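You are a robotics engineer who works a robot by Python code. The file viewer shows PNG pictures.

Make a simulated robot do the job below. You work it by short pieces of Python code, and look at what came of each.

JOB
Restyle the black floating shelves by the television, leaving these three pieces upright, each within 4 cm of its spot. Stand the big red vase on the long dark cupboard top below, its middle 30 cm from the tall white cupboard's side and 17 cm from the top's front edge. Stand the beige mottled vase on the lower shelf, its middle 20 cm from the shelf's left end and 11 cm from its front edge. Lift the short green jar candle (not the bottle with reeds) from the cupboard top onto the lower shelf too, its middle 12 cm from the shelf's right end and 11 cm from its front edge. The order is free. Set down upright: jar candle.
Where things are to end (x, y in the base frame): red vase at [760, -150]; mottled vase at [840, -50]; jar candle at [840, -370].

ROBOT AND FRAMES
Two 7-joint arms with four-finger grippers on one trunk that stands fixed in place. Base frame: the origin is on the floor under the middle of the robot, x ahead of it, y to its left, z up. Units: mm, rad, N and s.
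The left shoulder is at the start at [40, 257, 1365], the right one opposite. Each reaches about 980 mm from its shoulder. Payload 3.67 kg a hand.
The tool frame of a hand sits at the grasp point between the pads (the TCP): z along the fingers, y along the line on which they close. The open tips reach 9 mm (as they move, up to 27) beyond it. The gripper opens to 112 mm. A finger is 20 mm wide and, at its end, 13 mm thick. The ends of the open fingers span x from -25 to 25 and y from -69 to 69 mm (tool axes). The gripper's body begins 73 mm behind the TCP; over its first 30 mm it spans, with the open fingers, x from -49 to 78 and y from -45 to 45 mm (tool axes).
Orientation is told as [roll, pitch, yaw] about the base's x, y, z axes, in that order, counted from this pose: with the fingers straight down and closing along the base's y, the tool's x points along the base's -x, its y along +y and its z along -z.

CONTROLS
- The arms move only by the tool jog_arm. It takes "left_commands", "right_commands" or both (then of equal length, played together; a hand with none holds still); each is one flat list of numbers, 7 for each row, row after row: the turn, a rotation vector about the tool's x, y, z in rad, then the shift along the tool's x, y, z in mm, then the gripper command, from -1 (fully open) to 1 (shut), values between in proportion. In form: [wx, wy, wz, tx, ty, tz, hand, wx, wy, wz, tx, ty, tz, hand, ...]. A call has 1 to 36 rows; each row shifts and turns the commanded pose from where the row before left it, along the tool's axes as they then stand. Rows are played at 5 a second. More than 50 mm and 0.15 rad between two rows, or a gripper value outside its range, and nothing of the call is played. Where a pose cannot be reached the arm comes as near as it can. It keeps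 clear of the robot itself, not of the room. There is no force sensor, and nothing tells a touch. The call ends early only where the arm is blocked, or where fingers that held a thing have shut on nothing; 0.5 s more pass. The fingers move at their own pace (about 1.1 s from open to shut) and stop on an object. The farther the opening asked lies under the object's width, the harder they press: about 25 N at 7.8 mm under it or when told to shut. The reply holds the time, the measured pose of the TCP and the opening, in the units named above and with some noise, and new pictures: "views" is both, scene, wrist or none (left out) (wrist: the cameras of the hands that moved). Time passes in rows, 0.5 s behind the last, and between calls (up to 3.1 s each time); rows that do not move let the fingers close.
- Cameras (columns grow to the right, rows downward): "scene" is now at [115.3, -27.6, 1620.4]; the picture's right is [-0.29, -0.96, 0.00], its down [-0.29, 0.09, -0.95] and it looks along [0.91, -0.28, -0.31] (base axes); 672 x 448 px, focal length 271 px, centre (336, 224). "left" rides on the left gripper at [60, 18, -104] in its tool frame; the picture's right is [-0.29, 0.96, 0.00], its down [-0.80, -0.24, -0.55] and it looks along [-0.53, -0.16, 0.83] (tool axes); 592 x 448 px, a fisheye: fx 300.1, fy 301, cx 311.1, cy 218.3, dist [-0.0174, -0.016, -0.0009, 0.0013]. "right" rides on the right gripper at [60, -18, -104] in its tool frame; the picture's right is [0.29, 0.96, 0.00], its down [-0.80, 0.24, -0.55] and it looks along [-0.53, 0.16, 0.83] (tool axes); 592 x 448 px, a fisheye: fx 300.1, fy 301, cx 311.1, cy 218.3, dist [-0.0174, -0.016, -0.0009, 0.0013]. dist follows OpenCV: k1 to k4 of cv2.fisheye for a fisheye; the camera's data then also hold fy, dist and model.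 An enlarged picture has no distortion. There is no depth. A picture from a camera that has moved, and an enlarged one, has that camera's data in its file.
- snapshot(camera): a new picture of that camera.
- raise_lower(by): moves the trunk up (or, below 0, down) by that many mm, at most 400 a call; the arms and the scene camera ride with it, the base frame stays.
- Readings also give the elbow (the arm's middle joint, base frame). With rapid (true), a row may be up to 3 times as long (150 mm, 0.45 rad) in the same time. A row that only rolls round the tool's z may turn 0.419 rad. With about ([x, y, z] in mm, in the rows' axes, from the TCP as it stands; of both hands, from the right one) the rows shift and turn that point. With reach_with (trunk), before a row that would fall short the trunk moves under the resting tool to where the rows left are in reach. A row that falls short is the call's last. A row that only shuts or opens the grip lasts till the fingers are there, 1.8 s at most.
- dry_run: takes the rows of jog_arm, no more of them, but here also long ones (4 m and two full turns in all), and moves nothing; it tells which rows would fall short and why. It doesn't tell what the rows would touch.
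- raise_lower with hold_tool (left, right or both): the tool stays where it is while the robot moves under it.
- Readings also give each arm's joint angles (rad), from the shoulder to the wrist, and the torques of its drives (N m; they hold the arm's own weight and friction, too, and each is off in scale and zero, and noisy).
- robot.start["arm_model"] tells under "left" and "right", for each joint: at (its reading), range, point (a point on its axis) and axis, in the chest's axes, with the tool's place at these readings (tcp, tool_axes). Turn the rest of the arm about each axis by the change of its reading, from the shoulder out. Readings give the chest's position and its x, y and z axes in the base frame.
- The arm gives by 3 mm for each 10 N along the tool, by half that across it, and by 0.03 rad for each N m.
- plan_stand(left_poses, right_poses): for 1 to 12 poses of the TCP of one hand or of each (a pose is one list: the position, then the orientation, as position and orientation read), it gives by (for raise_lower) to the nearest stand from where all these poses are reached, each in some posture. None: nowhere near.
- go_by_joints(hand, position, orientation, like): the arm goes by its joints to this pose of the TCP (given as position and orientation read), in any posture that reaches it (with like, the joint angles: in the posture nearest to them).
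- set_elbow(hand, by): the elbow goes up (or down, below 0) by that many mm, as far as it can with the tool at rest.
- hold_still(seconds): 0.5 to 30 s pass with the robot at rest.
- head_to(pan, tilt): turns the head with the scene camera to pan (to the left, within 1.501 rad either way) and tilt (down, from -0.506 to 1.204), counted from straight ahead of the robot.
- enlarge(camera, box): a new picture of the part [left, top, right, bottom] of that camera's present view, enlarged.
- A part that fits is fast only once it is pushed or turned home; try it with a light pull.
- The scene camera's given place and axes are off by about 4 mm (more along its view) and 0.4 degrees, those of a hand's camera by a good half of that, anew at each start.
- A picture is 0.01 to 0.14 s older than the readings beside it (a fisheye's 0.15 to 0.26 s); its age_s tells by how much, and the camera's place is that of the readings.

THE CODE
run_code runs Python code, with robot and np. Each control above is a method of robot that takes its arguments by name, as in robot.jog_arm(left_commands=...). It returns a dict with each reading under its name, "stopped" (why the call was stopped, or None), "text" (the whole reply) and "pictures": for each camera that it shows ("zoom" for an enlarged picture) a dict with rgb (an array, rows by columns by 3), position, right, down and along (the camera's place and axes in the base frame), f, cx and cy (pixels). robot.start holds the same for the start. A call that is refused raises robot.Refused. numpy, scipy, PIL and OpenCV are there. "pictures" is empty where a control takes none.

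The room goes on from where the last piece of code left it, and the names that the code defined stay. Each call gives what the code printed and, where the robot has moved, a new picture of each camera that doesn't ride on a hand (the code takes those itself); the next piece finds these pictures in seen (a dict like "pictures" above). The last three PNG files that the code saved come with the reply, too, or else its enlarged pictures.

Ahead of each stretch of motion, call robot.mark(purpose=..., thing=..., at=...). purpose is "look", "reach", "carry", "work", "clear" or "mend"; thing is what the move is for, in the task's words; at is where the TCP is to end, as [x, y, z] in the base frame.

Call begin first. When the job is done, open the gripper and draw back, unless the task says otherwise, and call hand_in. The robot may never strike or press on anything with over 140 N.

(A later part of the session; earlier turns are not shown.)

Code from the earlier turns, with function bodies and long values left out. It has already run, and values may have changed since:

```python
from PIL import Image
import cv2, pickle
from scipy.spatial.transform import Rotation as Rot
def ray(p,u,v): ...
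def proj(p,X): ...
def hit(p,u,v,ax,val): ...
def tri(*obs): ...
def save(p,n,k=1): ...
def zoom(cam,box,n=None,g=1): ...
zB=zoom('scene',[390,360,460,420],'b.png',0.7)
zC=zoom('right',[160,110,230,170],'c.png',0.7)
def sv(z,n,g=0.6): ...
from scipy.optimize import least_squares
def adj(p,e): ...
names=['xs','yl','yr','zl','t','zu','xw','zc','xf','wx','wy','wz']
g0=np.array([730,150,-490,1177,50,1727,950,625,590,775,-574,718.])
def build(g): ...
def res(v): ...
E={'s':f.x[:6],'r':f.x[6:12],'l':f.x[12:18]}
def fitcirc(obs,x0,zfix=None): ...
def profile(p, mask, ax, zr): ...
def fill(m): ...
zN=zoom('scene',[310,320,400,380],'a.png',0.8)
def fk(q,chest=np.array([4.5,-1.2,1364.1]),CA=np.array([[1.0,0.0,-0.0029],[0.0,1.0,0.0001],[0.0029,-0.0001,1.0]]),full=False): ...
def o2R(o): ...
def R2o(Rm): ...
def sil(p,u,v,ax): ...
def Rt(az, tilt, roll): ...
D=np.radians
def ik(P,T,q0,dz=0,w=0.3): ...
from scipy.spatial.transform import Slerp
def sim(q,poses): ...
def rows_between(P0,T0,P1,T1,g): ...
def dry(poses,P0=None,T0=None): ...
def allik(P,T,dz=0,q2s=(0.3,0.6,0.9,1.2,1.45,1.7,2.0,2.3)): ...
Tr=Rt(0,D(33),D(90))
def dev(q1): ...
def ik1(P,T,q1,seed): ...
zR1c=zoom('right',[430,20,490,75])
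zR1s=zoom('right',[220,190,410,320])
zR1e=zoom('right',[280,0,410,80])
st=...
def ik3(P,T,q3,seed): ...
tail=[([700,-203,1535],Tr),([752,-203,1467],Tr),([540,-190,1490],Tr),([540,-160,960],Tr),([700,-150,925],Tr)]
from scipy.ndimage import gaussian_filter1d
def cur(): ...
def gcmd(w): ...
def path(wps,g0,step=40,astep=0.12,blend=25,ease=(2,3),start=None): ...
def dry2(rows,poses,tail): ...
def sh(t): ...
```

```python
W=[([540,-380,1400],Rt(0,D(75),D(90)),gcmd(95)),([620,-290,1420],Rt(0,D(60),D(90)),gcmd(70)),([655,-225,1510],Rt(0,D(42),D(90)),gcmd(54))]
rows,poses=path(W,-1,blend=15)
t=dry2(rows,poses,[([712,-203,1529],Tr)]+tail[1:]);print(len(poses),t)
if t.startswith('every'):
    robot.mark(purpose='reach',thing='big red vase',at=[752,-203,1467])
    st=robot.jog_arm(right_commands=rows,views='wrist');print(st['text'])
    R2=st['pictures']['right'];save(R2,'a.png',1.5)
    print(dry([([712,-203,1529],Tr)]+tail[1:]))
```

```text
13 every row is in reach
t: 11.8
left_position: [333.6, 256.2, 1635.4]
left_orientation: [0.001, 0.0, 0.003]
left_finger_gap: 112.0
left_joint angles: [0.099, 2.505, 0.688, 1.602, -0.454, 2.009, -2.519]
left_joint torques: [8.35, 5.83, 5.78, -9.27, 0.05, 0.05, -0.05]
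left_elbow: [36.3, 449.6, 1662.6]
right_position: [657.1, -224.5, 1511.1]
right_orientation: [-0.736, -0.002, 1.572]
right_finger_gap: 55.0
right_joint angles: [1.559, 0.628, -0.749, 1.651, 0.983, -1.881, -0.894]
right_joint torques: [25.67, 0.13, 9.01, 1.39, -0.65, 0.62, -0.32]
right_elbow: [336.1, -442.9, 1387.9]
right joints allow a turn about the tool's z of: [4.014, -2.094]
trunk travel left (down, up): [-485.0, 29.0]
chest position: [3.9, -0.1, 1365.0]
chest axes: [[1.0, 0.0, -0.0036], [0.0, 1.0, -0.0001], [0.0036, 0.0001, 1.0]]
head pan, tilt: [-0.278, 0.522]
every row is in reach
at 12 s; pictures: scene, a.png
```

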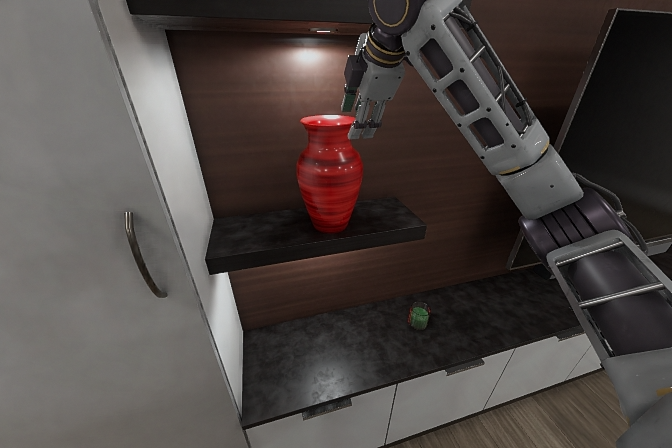

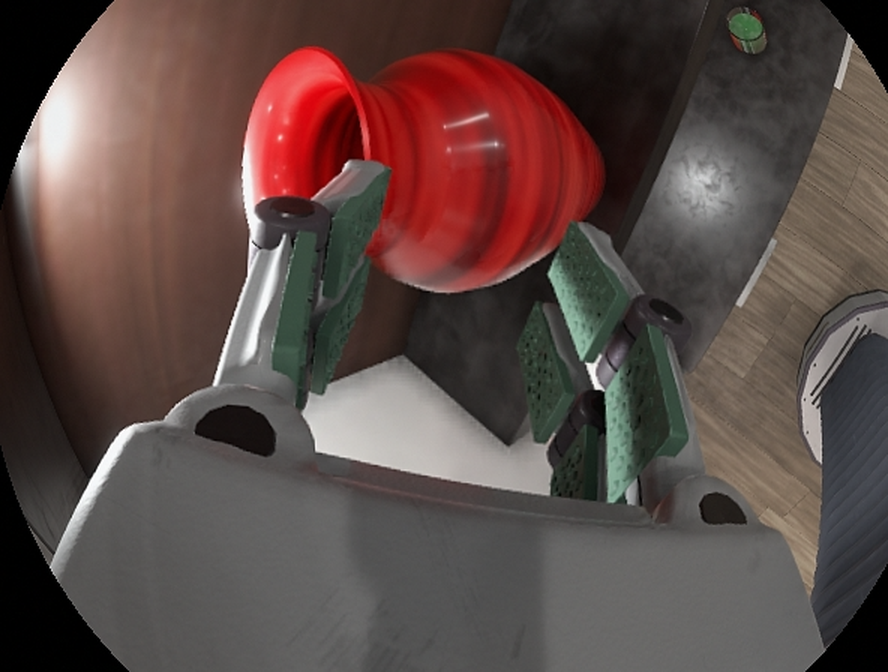

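```python
def circ(c,r,n=90):
    th=np.linspace(0,2*np.pi,n);return np.stack([c[0]+r*np.cos(th),c[1]+r*np.sin(th),c[2]+0*th],1)
def overlay(p,curves,n,k=1.5,g=0.8):
    im=cv2.resize((255*(p['rgb']/255.)**g).astype(np.uint8),None,fx=k,fy=k,interpolation=cv2.INTER_CUBIC)
    for C in curves:
        for u,v in proj(p,C):
            if abs(u)<5000 and abs(v)<5000: cv2.circle(im,(int(round(u*k)),int(round(v*k))),1,(0,255,255),-1)
    Image.fromarray(im).save(n)
zR2=zoom('right',[150,20,290,160],'b.png',0.8)
overlay(adj(R2,E['r']),[circ((815.4,-203,1476.5),73.7),circ((815.4,-203,1171),52),circ((815.4,-203,1340),92),circ((784,-579,726),39,20)],'a.png')
zR2c=zoom('right',[470,0,525,50],'c.png',0.7)
```

```text
at 12 s; pictures: b.png, a.png, c.png
```

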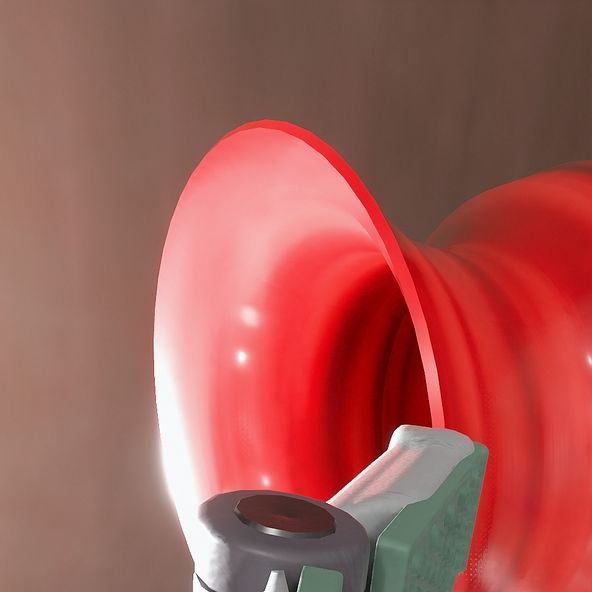

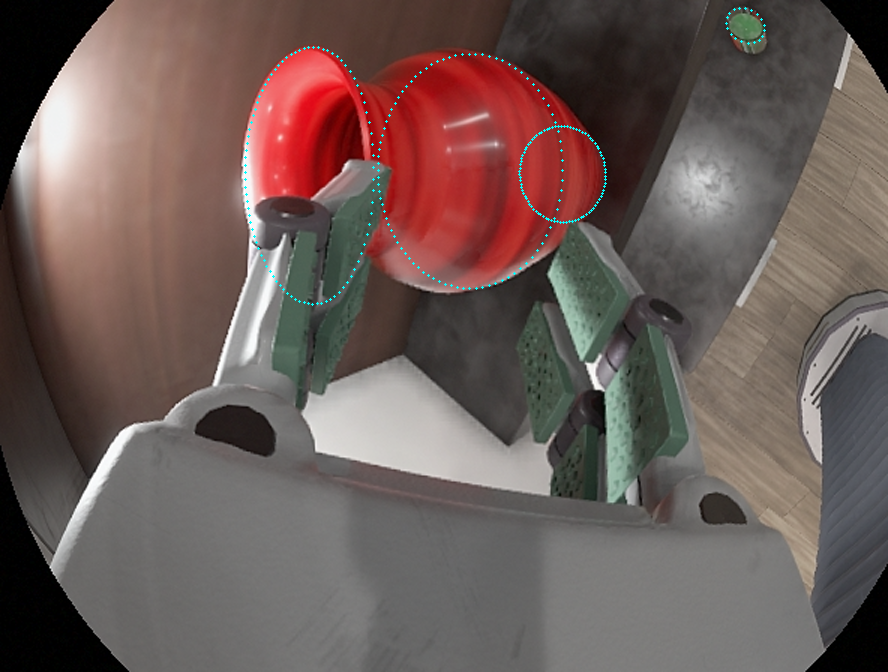

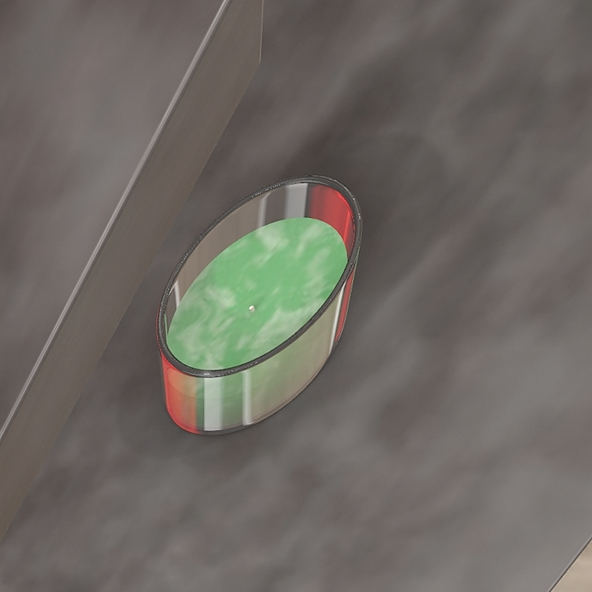

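```python
_b0=build
def build(g):
    xs,yl,yr,zl,t,zu,xw,zc,xf,wx,wy,wz=g
    pts,lines=_b0(g)
    pts+=[('r',zR1c,(250,329),(wx,wy,wz)),('r',zR2c,(251,309),(wx,wy,wz)),('r',zR1s,(198,436),(xs,yl,zl)),('r',zR1s,(242,412),(xs,yl,zl-t)),('r',zR1s,(55,272),(xw,yl,zl)),('r',zR1s,(396,159),(xw,yl,zc)),
      ('r',zR1e,(68,149),(xw,yr,zl)),('r',zR1e,(453,234),(xs,yr,zl)),('r',zR1e,(516,278),(xs,yr,zl-t))]
    return pts,lines
f=least_squares(res,np.r_[np.zeros(18),g0],x_scale='jac')
sd=np.sqrt(np.diag(np.linalg.inv(f.jac.T@f.jac)))
print(f.x[:18].reshape(3,6));print([(n,round(a,1),round(b,1)) for n,a,b in zip(names,f.x[18:].tolist(),sd[18:].tolist())],np.abs(f.fun).max())
E={'s':f.x[:6],'r':f.x[6:12],'l':f.x[12:18]}
rim,rr_=fitcirc([(adj(zR2,E['r']),[(266,120),(222,138),(190,178),(160,265),(154,350),(172,495),(325,140),(375,203),(415,288),(440,390)]),(adj(zN,E['s']),[(109,110),(543,118),(330,171),(200,158),(460,159),(200,64),(460,66)])],[815,-203,73,1477])
print(rim,rr_)
```

```text
[[-0.797  3.884  0.35  -0.007 -0.005 -0.003]
 [ 1.108  0.801  0.979  0.002 -0.001  0.003]
 [-0.145  0.58  -0.788  0.005 -0.003 -0.004]]
[('xs', 732.6, 1.1), ('yl', 150.0, 1.6), ('yr', -491.5, 1.0), ('zl', 1167.6, 2.1), ('t', 51.7, 0.6), ('zu', 1718.8, 1.6), ('xw', 953.7, 1.8), ('zc', 619.4, 3.7), ('xf', 586.3, 1.2), ('wx', 789.7, 1.5), ('wy', -586.7, 1.5), ('wz', 681.0, 3.7)] 2.978288522304267
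[ 817.  -202.    74.8 1476.2] [ 0.6  1.6  0.9 -1.9 -1.4 -1.8 -2.4  1.1  0.4  0.7  3.  -2.1 -2.5 -2.  -1.7  3.1 -0.4]
at 12 s; pictures: none, as the robot has not moved
```

```python
rows,poses=path([([712,-203,1530],Tr,gcmd(54)),([753,-202.5,1467],Tr,gcmd(44))],gcmd(54),step=28,blend=14,ease=(1,3))
robot.mark(purpose='reach',thing='big red vase',at=[753,-202.5,1467])
st=robot.jog_arm(right_commands=rows,views='wrist')
def show(st):
    print({k:v for k,v in st.items() if k.startswith('right') or k in('stopped','t','chest position')})
show(st)
save(st['pictures']['right'],'a.png',1.5)
z=zoom('scene',[250,20,410,240],'b.png',0.7)
```

```text
{'stopped': None, 't': 13.6, 'right_position': [752.0, -202.4, 1465.5], 'right_orientation': [-0.576, 0.004, 1.57], 'right_finger_gap': 43.6, 'right_joint angles': [1.646, 0.45, -0.904, 1.216, 0.986, -1.773, -1.023], 'right_joint torques': [31.16, -0.43, 8.69, 3.33, -0.55, 0.46, -0.34], 'right_elbow': [365.7, -387.2, 1410.1], "right joints allow a turn about the tool's z of": [4.712, -1.92], 'chest position': [5.4, 0.3, 1364.5]}
at 14 s; pictures: scene, a.png, b.png
```

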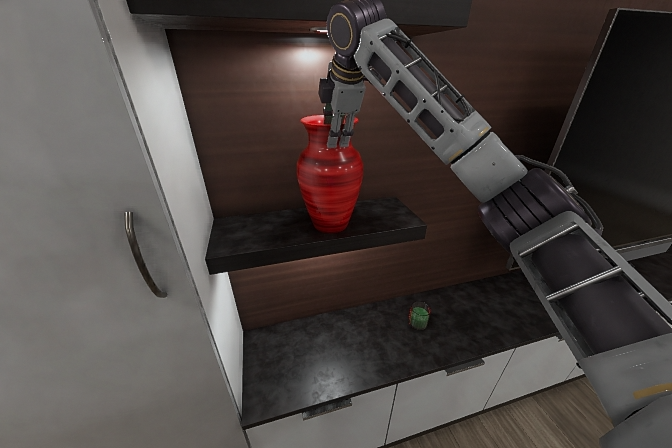

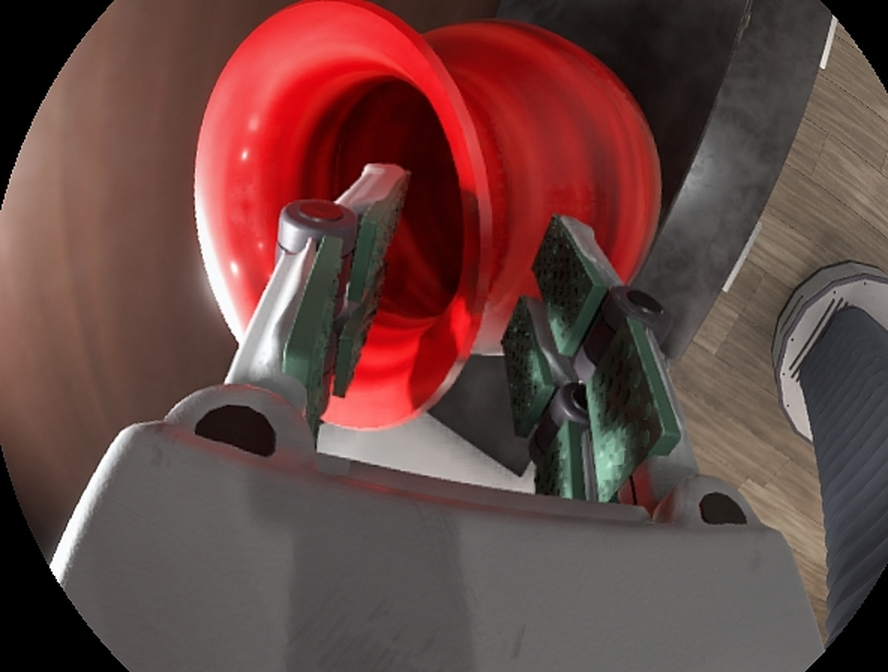

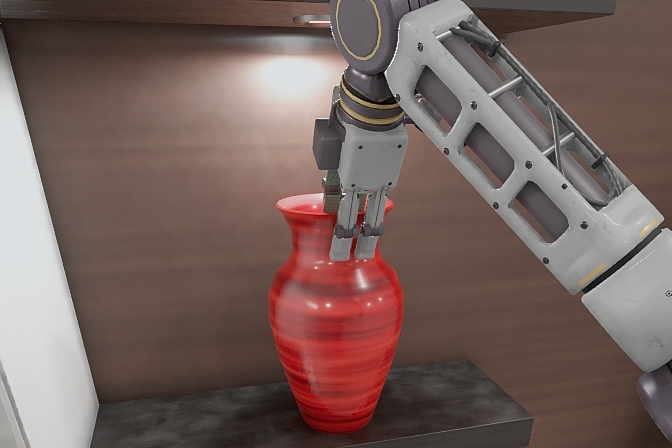

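```python
R3=st['pictures']['right'];tq0=np.array(st['right_joint torques'])
pts=np.array([(194,170),(203,105),(240,40),(300,2),(370,3),(425,40),(470,115),(492,200),(488,290),(462,375),(420,415),(360,429),(215,290),(200,240)])/1.5
print(fitcirc([(adj(R3,E['r']),pts),(adj(zR2,E['r']),[(266,120),(222,138),(190,178),(160,265),(154,350),(172,495),(325,140),(375,203),(415,288),(440,390)])],[815,-203,73,1477]))
st=robot.jog_arm(right_commands=[0,0,0,0,0,0,1],views='wrist');show(st)
R4=st['pictures']['right'];save(R4,'a.png',1.5)
z=zoom('scene',[250,20,410,240],'b.png',0.7)
```

```text
(array([ 814.6, -203. ,   73.4, 1477.1]), array([ 0.2, -5.5, -0.4,  8.7,  6.7,  2. ,  0.4, -4.1,  0.3, -6.6,  2.3,  6.1,  5.7,  3.1, -3.1, -2.5, -2.7, -4.9, -4.1, -4.4, -4.3,  0.3,  0.1,
        0.5]))
{'stopped': None, 't': 14.3, 'right_position': [751.1, -202.6, 1465.6], 'right_orientation': [-0.566, 0.005, 1.572], 'right_finger_gap': 14.1, 'right_joint angles': [1.648, 0.447, -0.906, 1.206, 0.988, -1.78, -1.026], 'right_joint torques': [31.78, 0.41, 9.03, 3.08, -0.95, 0.89, -0.36], 'right_elbow': [365.2, -382.3, 1411.2], "right joints allow a turn about the tool's z of": [4.712, -1.92], 'chest position': [4.9, 0.6, 1364.7]}
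at 14 s; pictures: scene, a.png, b.png
```

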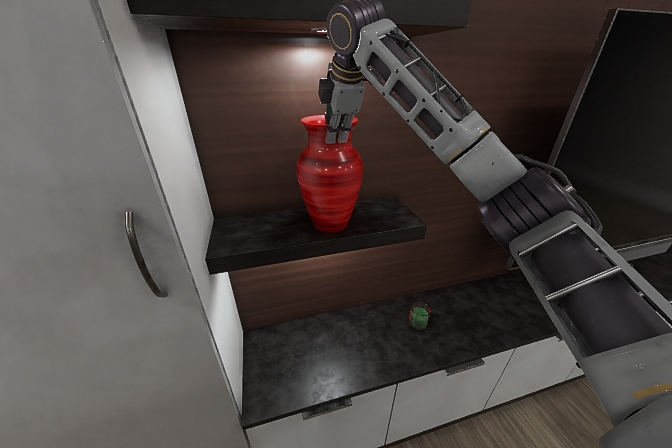

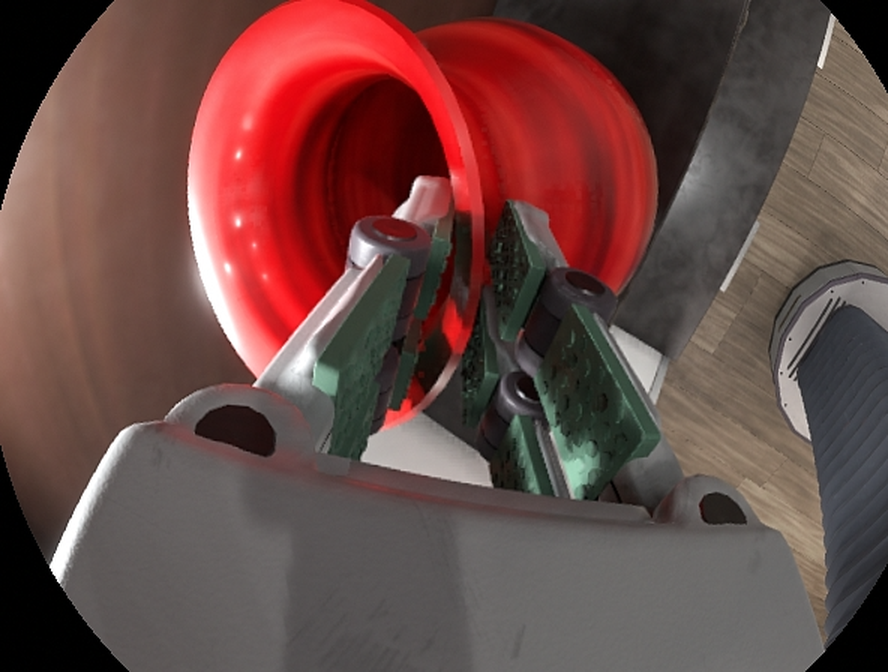

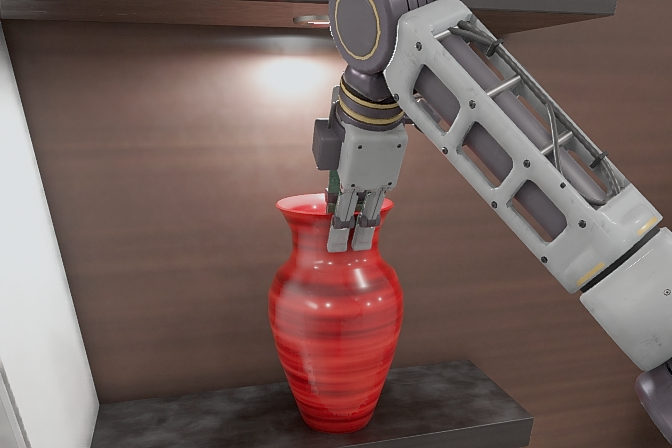

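```python
P,T=cur()
rows,poses=path([(P+[-8,0,28],T,1)],1,step=12,ease=(2,2))
robot.mark(purpose='carry',thing='big red vase',at=[697,-150,918])
st=robot.jog_arm(right_commands=rows,views='wrist');show(st)
R5=st['pictures']['right'];save(R5,'a.png',1.5)
z5=zoom('scene',[250,20,410,240],'b.png',0.7)
L5=robot.snapshot(camera='left')['pictures']['left'];save(L5,'c.png',1.5)
```

```text
{'stopped': None, 't': 15.9, 'right_position': [744.9, -203.8, 1493.9], 'right_orientation': [-0.569, -0.002, 1.573], 'right_finger_gap': 14.1, 'right_joint angles': [1.695, 0.431, -0.888, 1.18, 0.997, -1.817, -1.037], 'right_joint torques': [38.69, 0.37, 12.37, 5.9, -1.36, 2.12, -0.25], 'right_elbow': [366.0, -378.0, 1429.3], "right joints allow a turn about the tool's z of": [4.189, -1.92], 'chest position': [7.2, 0.2, 1364.9]}
at 16 s; pictures: scene, a.png, b.png, c.png
```

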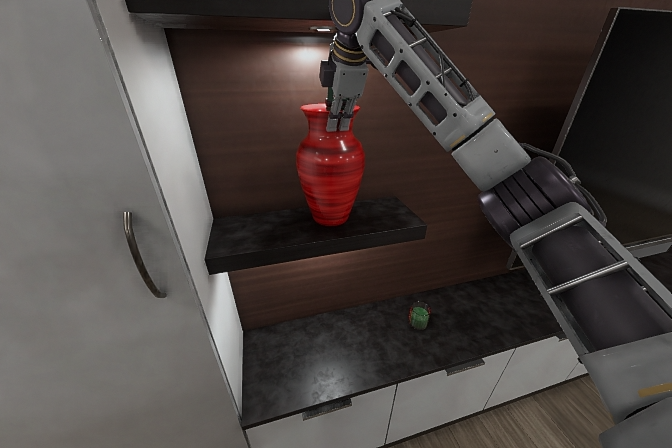

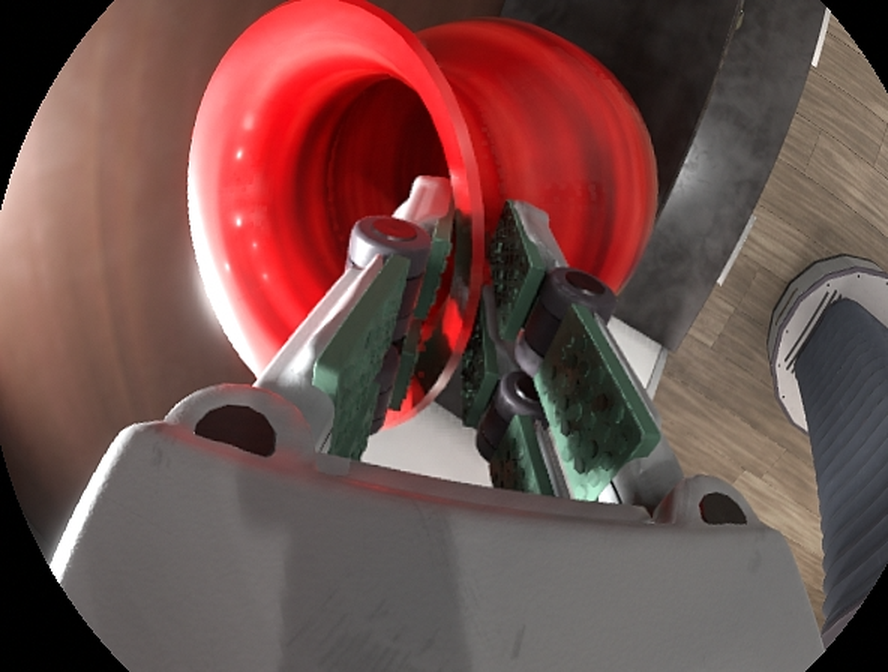

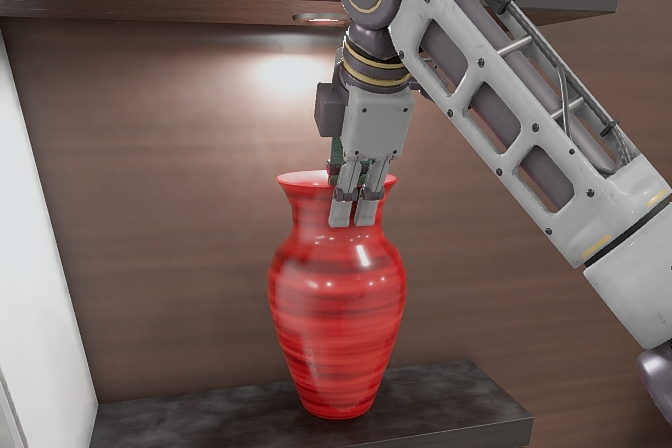

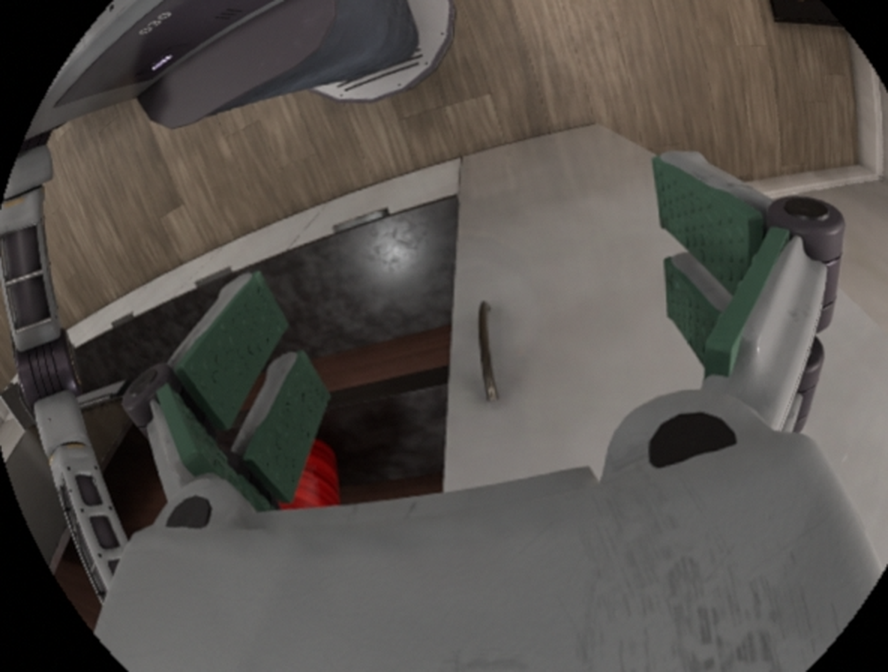

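```python
P,T=cur();Tc_=Rt(0,D(32.6),D(90))
rows,poses=path([([532,-190,1500],Tc_,1),([532,-165,1050],Tc_,1),([695,-150,952],Tc_,1)],1,step=34,blend=22,ease=(3,4))
print(len(poses),robot.dry_run(right_commands=rows)['text'])
print(np.array([p for p,_ in poses]).round().T)
prof=[(0,52),(30,59),(80,74),(130,86),(170,92),(200,88),(240,61),(308,74)]
def clr(P):
    m=1e9
    for h in range(0,309,4):
        x=P[0]+65+np.interp(h,*zip(*prof));z=P[2]-297+h
        m=min(m,np.hypot(max(0,732-x),max(0,z-1168,1116-z)))
    return m
print([round(clr(p)) for p,_ in poses])
if min(clr(p) for p,_ in poses)>22:
    st=robot.jog_arm(right_commands=rows,views='wrist');show(st)
    R6=st['pictures']['right'];save(R6,'a.png',1.5)
    z6=zoom('scene',[250,230,410,400],'b.png',0.7)
    zl6=zoom('left',[170,110,320,260],'c.png',0.7)
```

```text
29 every row is in reach
[[ 737.  720.  695.  661.  628.  594.  562.  539.  532.  532.  532.  532.  532.  532.  532.  532.  532.  532.  532.  532.  536.  553.  580.  609.
   638.  661.  678.  689.  695.]
 [-203. -202. -201. -198. -196. -194. -192. -190. -188. -186. -184. -182. -180. -179. -177. -175. -173. -171. -169. -167. -165. -163. -161. -158.
  -155. -153. -152. -151. -150.]
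 [1494. 1495. 1495. 1496. 1497. 1498. 1498. 1489. 1462. 1429. 1395. 1362. 1328. 1295. 1261. 1228. 1194. 1161. 1127. 1094. 1063. 1039. 1021. 1004.
   986.  973.  962.  955.  952.]]
[29, 30, 30, 31, 32, 39, 63, 80, 80, 71, 62, 54, 47, 43, 43, 45, 51, 61, 61, 62, 71, 77, 85, 101, 119, 132, 143, 150, 153]
{'stopped': None, 't': 22.9, 'right_position': [698.0, -150.2, 953.0], 'right_orientation': [-0.572, 0.002, 1.572], 'right_finger_gap': 14.1, 'right_joint angles': [1.192, 0.642, -1.595, 1.534, 0.726, -1.018, -0.415], 'right_joint torques': [35.37, 1.25, 17.2, 5.09, -2.23, 0.76, -0.3], 'right_elbow': [319.7, -441.8, 1252.9], "right joints allow a turn about the tool's z of": [4.363, -2.967], 'chest position': [7.7, -0.4, 1364.6]}
at 23 s; pictures: scene, a.png, b.png, c.png
```

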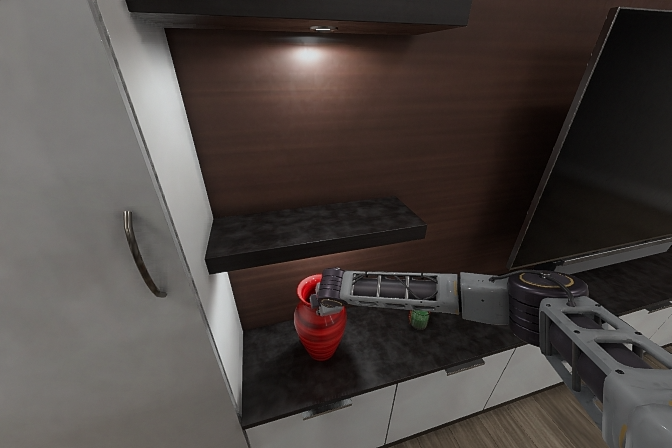

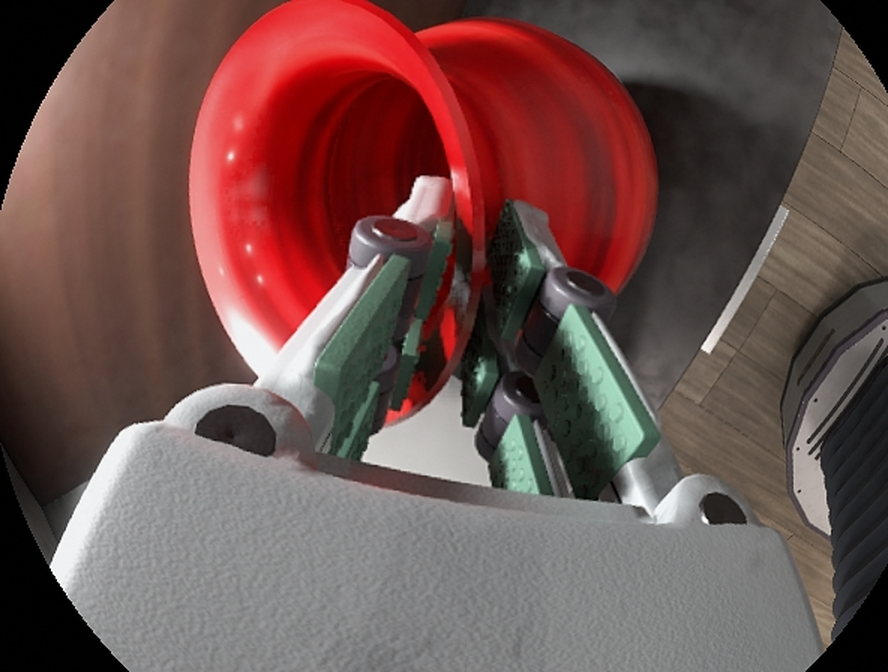

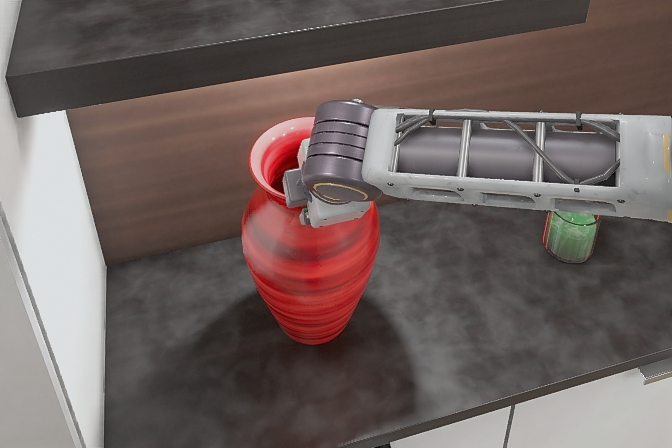

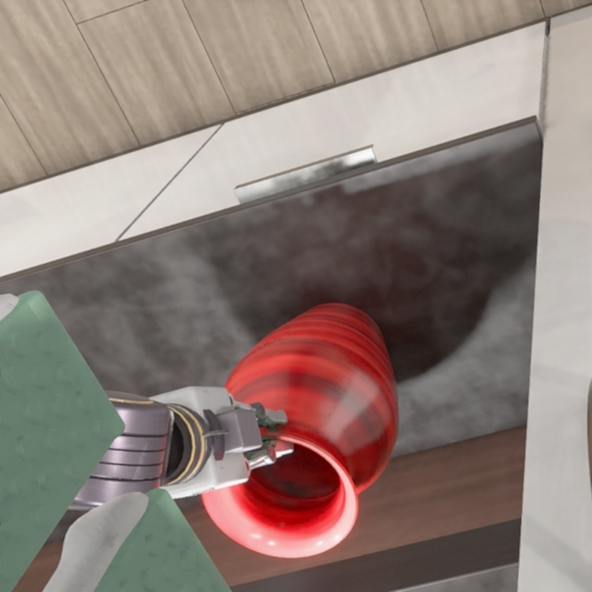

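```python
z6e=zoom('right',[420,80,580,290],'a.png',0.7)
print(fitcirc([(adj(z6,E['s']),[(285,333),(297,342),(313,345),(330,341),(344,328)]),(adj(zl6,E['l']),[(305,311),(335,303),(360,309),(380,328)])],[762,-150,52,655]))
z6s=zoom('scene',[280,350,420,440],'b.png',0.7)
```

```text
(array([ 754.4, -146.1,   54.2,  667.6]), array([ 2.1,  0.7,  0.1, -0.3,  0.9, -1.1, -0.5, -1.5, -1.4]))
at 23 s; pictures: a.png, b.png
```

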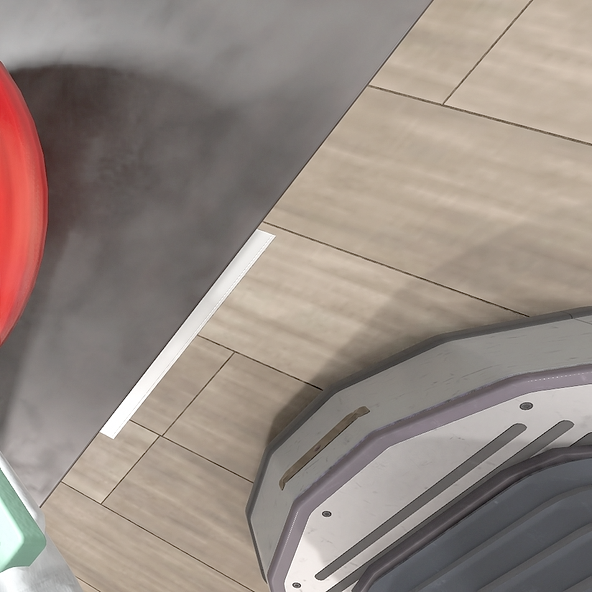

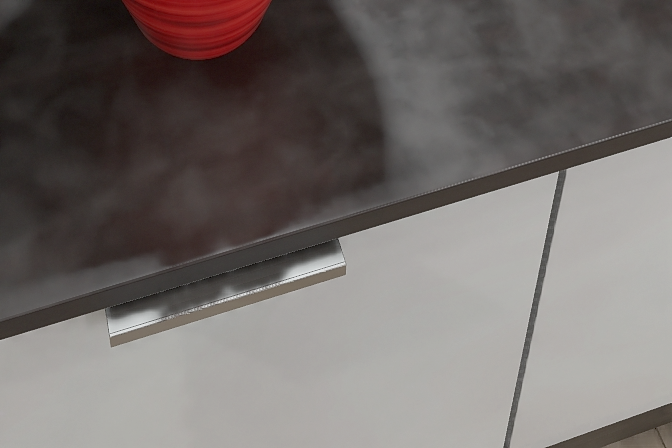

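```python
print(tri((adj(z6e,E['r']),275,235),(adj(z6s,E['s']),346,263)),tri((adj(z6e,E['r']),114,438),(adj(z6s,E['s']),109,336)))
_b1=build
def build(g):
    xs,yl,yr,zl,t,zu,xw,zc,xf,wx,wy,wz=g
    pts,lines=_b1(g)
    lines+=[('r',z6e,(434,0),xf,zc),('r',z6e,(42,508),xf,zc),('s',z6s,(0,321),xf,zc),('s',z6s,(671,120),xf,zc),('s',z6s,(380,207),xf,zc),('l',zl6,(0,280),xf,zc)]
    pts+=[('s',z6,(106,265),(xw,yl,zc)),('l',zl6,(535,122),(xf,yl,zc))]
    return pts,lines
f=least_squares(res,np.r_[np.zeros(18),g0],x_scale='jac')
sd=np.sqrt(np.diag(np.linalg.inv(f.jac.T@f.jac)))
print(f.x[:18].reshape(3,6));print([(n,round(a,1),round(b,1)) for n,a,b in zip(names,f.x[18:].tolist(),sd[18:].tolist())],np.abs(f.fun).max())
E={'s':f.x[:6],'r':f.x[6:12],'l':f.x[12:18]}
print(hit(adj(z6e,E['r']),434,0,2,620),hit(adj(z6e,E['r']),42,508,2,620))
print(fitcirc([(adj(z6,E['s']),[(285,333),(297,342),(313,345),(330,341),(344,328)]),(adj(zl6,E['l']),[(305,311),(335,303),(360,309),(380,328)])],[762,-150,52],656))
```

```text
(array([ 570.2, -210.1,  594.1]), [0.1, 0.1]) (array([570.1, -39.2, 593.4]), [0.3, 0.3])
[[-0.627  3.883  0.512 -0.007 -0.004 -0.003]
 [ 0.943  0.585  0.669  0.002 -0.001  0.003]
 [-0.738  0.115  0.868  0.005 -0.002 -0.005]]
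[('xs', 732.0, 0.9), ('yl', 149.1, 1.2), ('yr', -491.4, 1.0), ('zl', 1168.6, 1.8), ('t', 51.7, 0.6), ('zu', 1718.9, 1.5), ('xw', 952.6, 1.3), ('zc', 622.2, 2.6), ('xf', 585.6, 0.7), ('wx', 789.5, 1.5), ('wy', -586.5, 1.5), ('wz', 681.7, 3.6)] 3.1961233894308396
[ 584.792 -325.576  620.   ] [585.294  37.389 620.   ]
(array([ 760.5, -148.5,   53.3]), array([ 1.4,  0.9,  0.8,  0.4,  1.2, -2.4, -0.9, -1.4, -1.2]))
at 23 s; pictures: none, as the robot has not moved
```

```python
P,T=cur()
rows,poses=path([(P+[-3,0,-36],T,1)],1,step=12,ease=(1,4))
st=robot.jog_arm(right_commands=rows,views='wrist');show(st)
R7=st['pictures']['right'];save(R7,'a.png',1.5)
z7=zoom('scene',[250,250,410,400],'b.png',0.7)
```

```text
{'stopped': None, 't': 24.2, 'right_position': [694.9, -148.4, 921.5], 'right_orientation': [-0.575, 0.004, 1.569], 'right_finger_gap': 14.1, 'right_joint angles': [1.148, 0.616, -1.604, 1.487, 0.682, -0.977, -0.398], 'right_joint torques': [26.59, 1.82, 11.6, 2.4, -1.31, 0.31, -0.24], 'right_elbow': [318.3, -431.4, 1240.9], "right joints allow a turn about the tool's z of": [4.363, -3.142], 'chest position': [5.2, 1.2, 1363.7]}
at 24 s; pictures: scene, a.png, b.png
```

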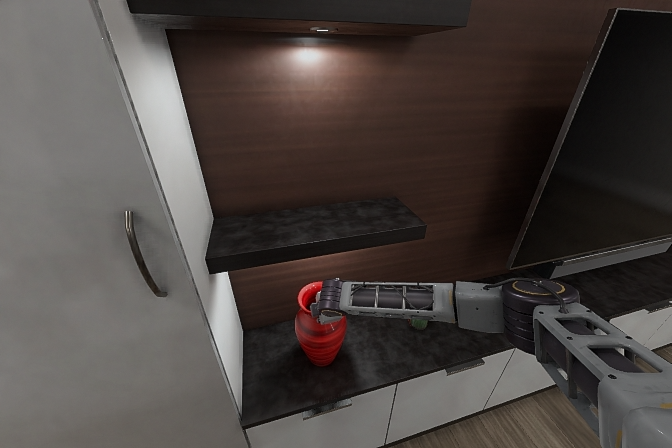

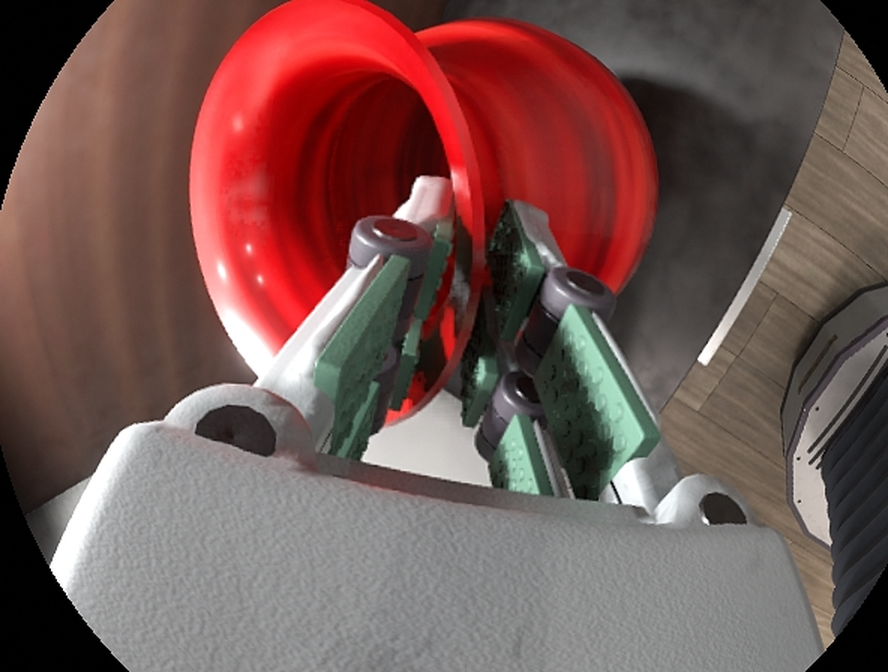

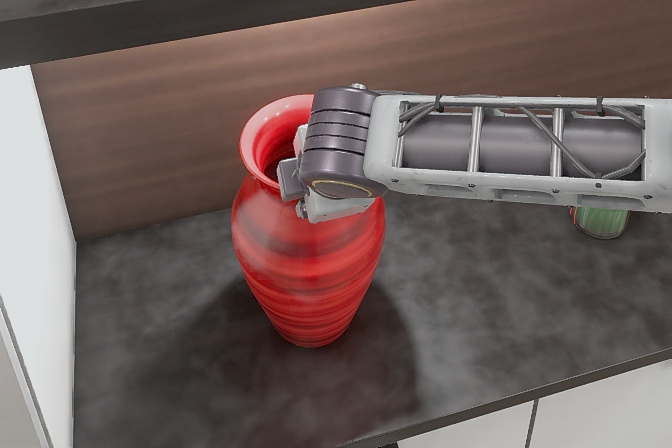

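```python
aB=adj(zB,E['s']);aC=adj(zC,E['r'])
crim=fitcirc([(aB,[(252,140),(305,95),(414,185),(362,228),(275,186),(385,126),(270,105),(400,216)]),(aC,[(230,247),(300,280),(333,350),(310,401),(262,416),(225,407)]),(adj(zR1c,E['r']),[(137,340),(280,198),(340,260),(195,411),(180,250),(300,357)]),(adj(zR2c,E['r']),[(158,330),(315,175),(362,220),(207,377),(215,222),(310,325)])],[788,-585,40,712])
print(crim)
Tk=Rt(D(-20),D(60),0)
Pk=np.array([crim[0][0],crim[0][1],678])-5*np.array([np.cos(D(-20)),np.sin(D(-20)),0])
print(Pk,robot.plan_stand(right_poses=[Pk.tolist()+R2o(Tk).tolist()])['text'])
P,T=cur()
Ppre=Pk-130*Tk[:,2]+[0,0,245]
rows,poses=path([(P-95*T[:,2],T,gcmd(46)),([630,-280,1005],Rt(D(-5),D(42),D(60)),gcmd(70)),(Ppre,Tk,-1)],gcmd(46),step=42,astep=0.14,blend=15,ease=(2,2))
print(len(poses),robot.dry_run(right_commands=rows)['text'])
robot.mark(purpose='clear',thing='big red vase',at=(P-95*T[:,2]).tolist())
st=robot.jog_arm(right_commands=[0,0,0,0,0,0,gcmd(46)]+rows[:28],views='none');show(st)
robot.mark(purpose='reach',thing='green jar candle',at=Pk.tolist())
if st['stopped'] is None:
    st=robot.jog_arm(right_commands=rows[28:],views='wrist');show(st)
    save(st['pictures']['right'],'a.png',1.5)
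```

```text
(array([ 789.1, -587.5,   40.1,  712.3]), array([-1.1, -0.5,  1.3,  0.9,  1.5,  0.6, -1.5,  0.6, -0.7, -1.8, -1.7, -0.1,  0.8,  1.4,  0.3,  0.4, -1.8, -1.5,  1.7, -1.8, -0. , -1.7,  1.2,
        1.2, -0.3,  3. ]))
[ 784.402 -585.79   678.   ] by: -400.0
15 every row is in reach
{'stopped': None, 't': 27.0, 'right_position': [639.4, -174.2, 996.5], 'right_orientation': [-0.598, 0.057, 1.629], 'right_finger_gap': 50.7, 'right_joint angles': [1.227, 0.819, -1.6, 1.822, 0.682, -1.115, -0.408], 'right_joint torques': [24.06, 1.73, 11.92, 3.67, -0.82, -0.1, -0.29], 'right_elbow': [287.4, -491.8, 1275.1], "right joints allow a turn about the tool's z of": [4.538, -3.142], 'chest position': [4.5, -0.6, 1364.4]}
{'stopped': None, 't': 30.4, 'right_position': [676.4, -551.2, 981.6], 'right_orientation': [-0.006, 1.048, 2.79], 'right_finger_gap': 110.5, 'right_joint angles': [1.274, 1.248, -1.866, 1.585, 0.0, -0.625, -1.293], 'right_joint torques': [19.95, 5.56, 11.26, 0.83, -0.74, -0.76, -0.32], 'right_elbow': [172.4, -579.0, 1316.2], "right joints allow a turn about the tool's z of": [6.283, -2.094], 'chest position': [5.3, -0.8, 1363.7]}
at 30 s; pictures: scene, a.png
```

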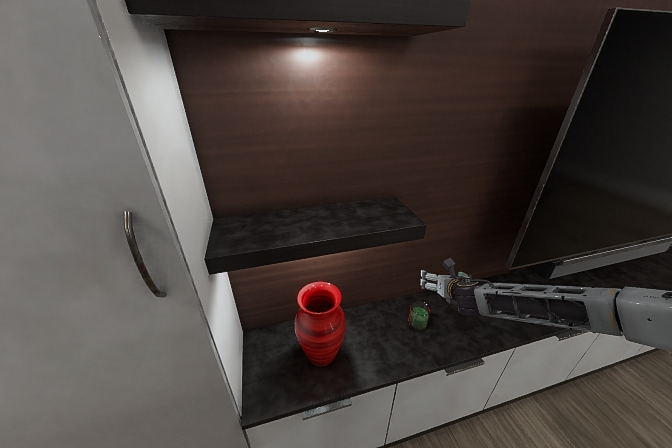

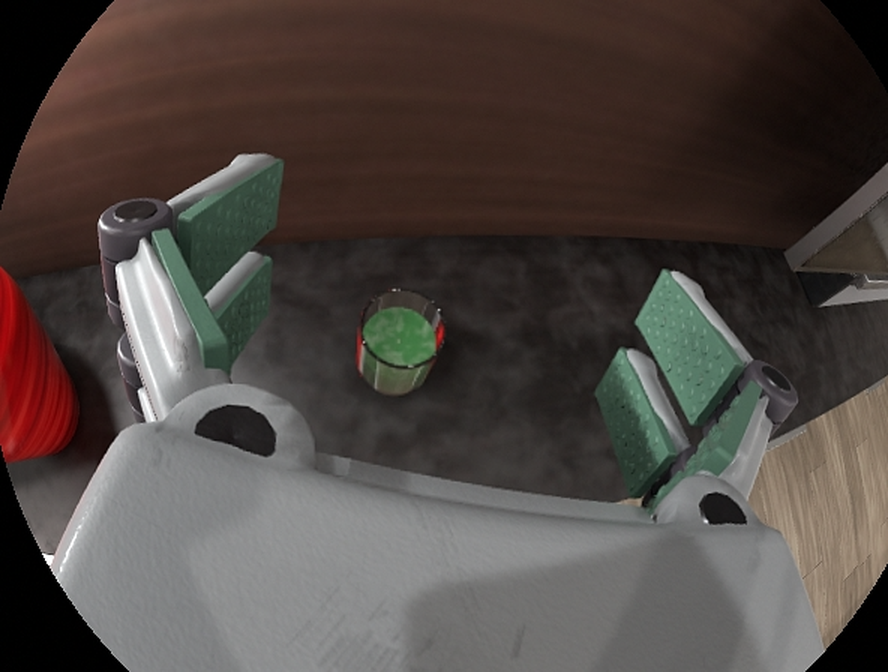

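```python
R8=st['pictures']['right']
for d in(200,245,280):
    print(d,dry([(Pk+[0,0,d],Tk)]))
z8=zoom('scene',[270,275,370,375])
overlay(adj(z8,E['s']),[circ((759,-149,932),73.7,50),circ((759,-149,624),52,50)],'a.png',1)
z8c=zoom('right',[225,180,310,275])
overlay(adj(z8c,E['r']),[circ((789,-587.5,712),40,50),circ((789,-587.5,624),39,50)],'b.png',1,0.7)
```

```text
200 every row is in reach
245 every row is in reach
280 every row is in reach
at 30 s; pictures: scene, a.png, b.png
```

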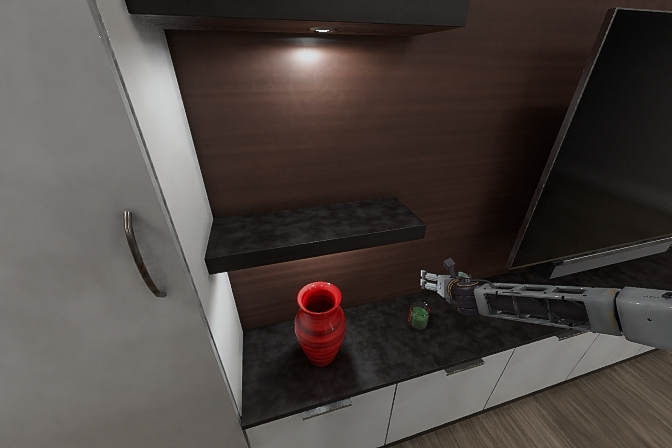

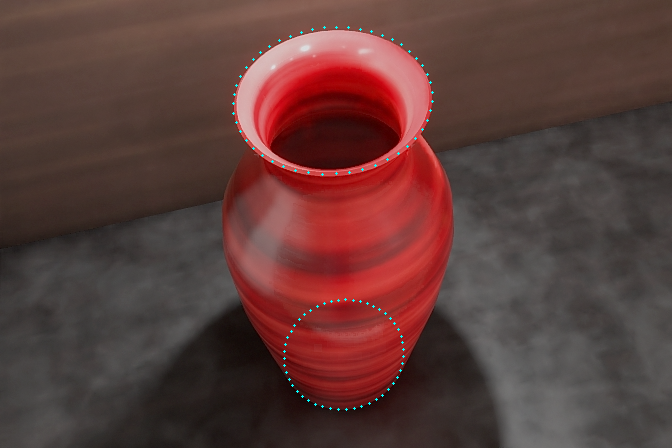

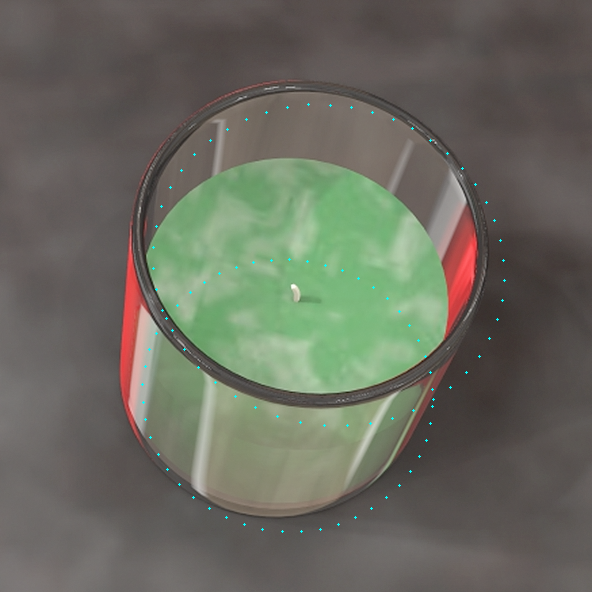

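```python
robot.mark(purpose='reach',thing='green jar candle',at=Pk.tolist())
st=robot.raise_lower(by=-235);show(st)
R9=robot.snapshot(camera='right')['pictures']['right'];save(R9,'a.png',1.5)
```

```text
{'stopped': None, 't': 33.7, 'right_position': [675.7, -549.6, 747.1], 'right_orientation': [-0.006, 1.046, 2.787], 'right_finger_gap': 110.5, 'right_joint angles': [1.312, 1.244, -1.908, 1.585, 0.002, -0.625, -1.281], 'right_joint torques': [19.42, 4.12, 11.33, 0.21, -0.77, -0.66, -0.26], 'right_elbow': [171.9, -579.6, 1079.8], 'chest position': [4.3, -1.9, 1127.2]}
at 34 s; pictures: scene, a.png
```

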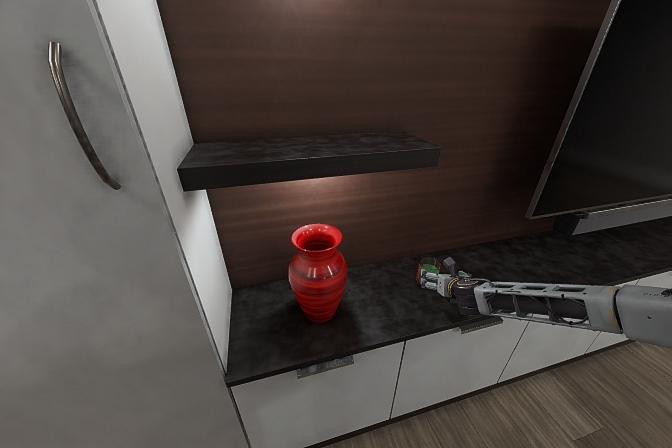

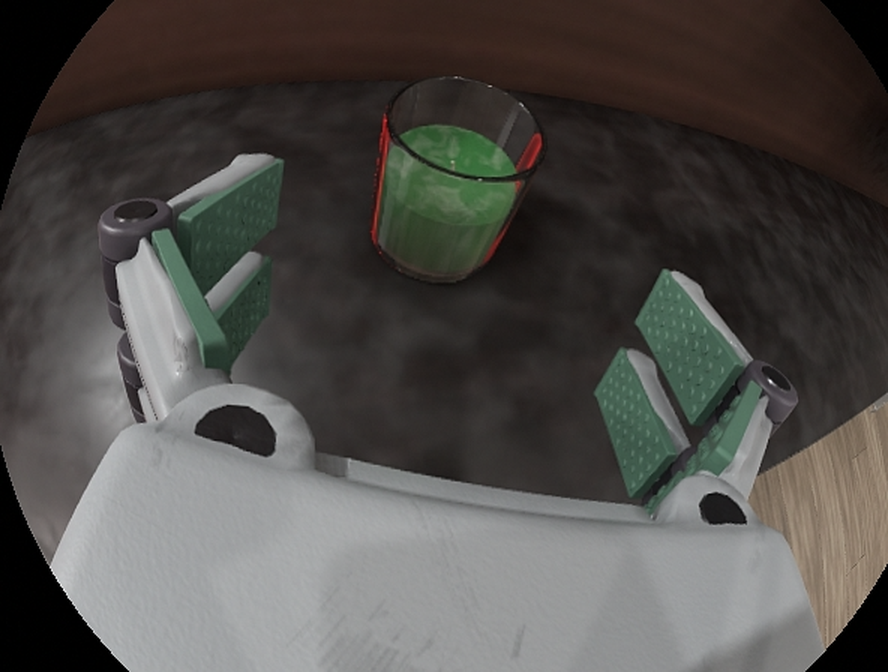

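```python
pts=np.array([(385,118),(404,89),(455,76),(512,96),(546,143),(531,172),(490,181),(430,166),(398,143)])/1.5
c,e=fitcirc([(adj(R9,E['r']),pts),(adj(z8c,E['r']),[(132,230),(170,132),(300,81),(430,126),(488,250),(440,360),(322,408),(190,362)])],[790,-585,40,712]);print(c,e)
assert np.hypot(c[0]-789,c[1]+587)<15
Cc=c.copy()
Pk=np.array([c[0],c[1],676])-4*np.array([np.cos(D(-20)),np.sin(D(-20)),0])
rows,poses=path([(Pk,Tk,-1)],-1,step=32,ease=(1,3))
st=robot.jog_arm(right_commands=rows,views='wrist');show(st)
R10=st['pictures']['right'];overlay(adj(R10,E['r']),[circ((c[0],c[1],c[3]),c[2],50)],'a.png')
```

```text
[ 792.3 -583.8   40.   717.1] [-1.2  6.1 -1.7 -0.5  0.3 -1.   0.9  1.8  0.8 -1.4 -3.  -0.7 -1.1  1.4  1.1 -1.5 -3. ]
{'stopped': None, 't': 35.3, 'right_position': [791.6, -581.2, 676.5], 'right_orientation': [-0.004, 1.047, 2.789], 'right_finger_gap': 110.5, 'right_joint angles': [1.161, 0.819, -1.845, 0.855, -0.021, -0.325, -1.173], 'right_joint torques': [27.02, 6.55, 7.69, -1.87, -0.51, -0.95, -0.25], 'right_elbow': [278.6, -493.1, 1020.4], "right joints allow a turn about the tool's z of": [6.283, -2.443], 'chest position': [5.0, 0.2, 1128.7]}
at 35 s; pictures: scene, a.png
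```

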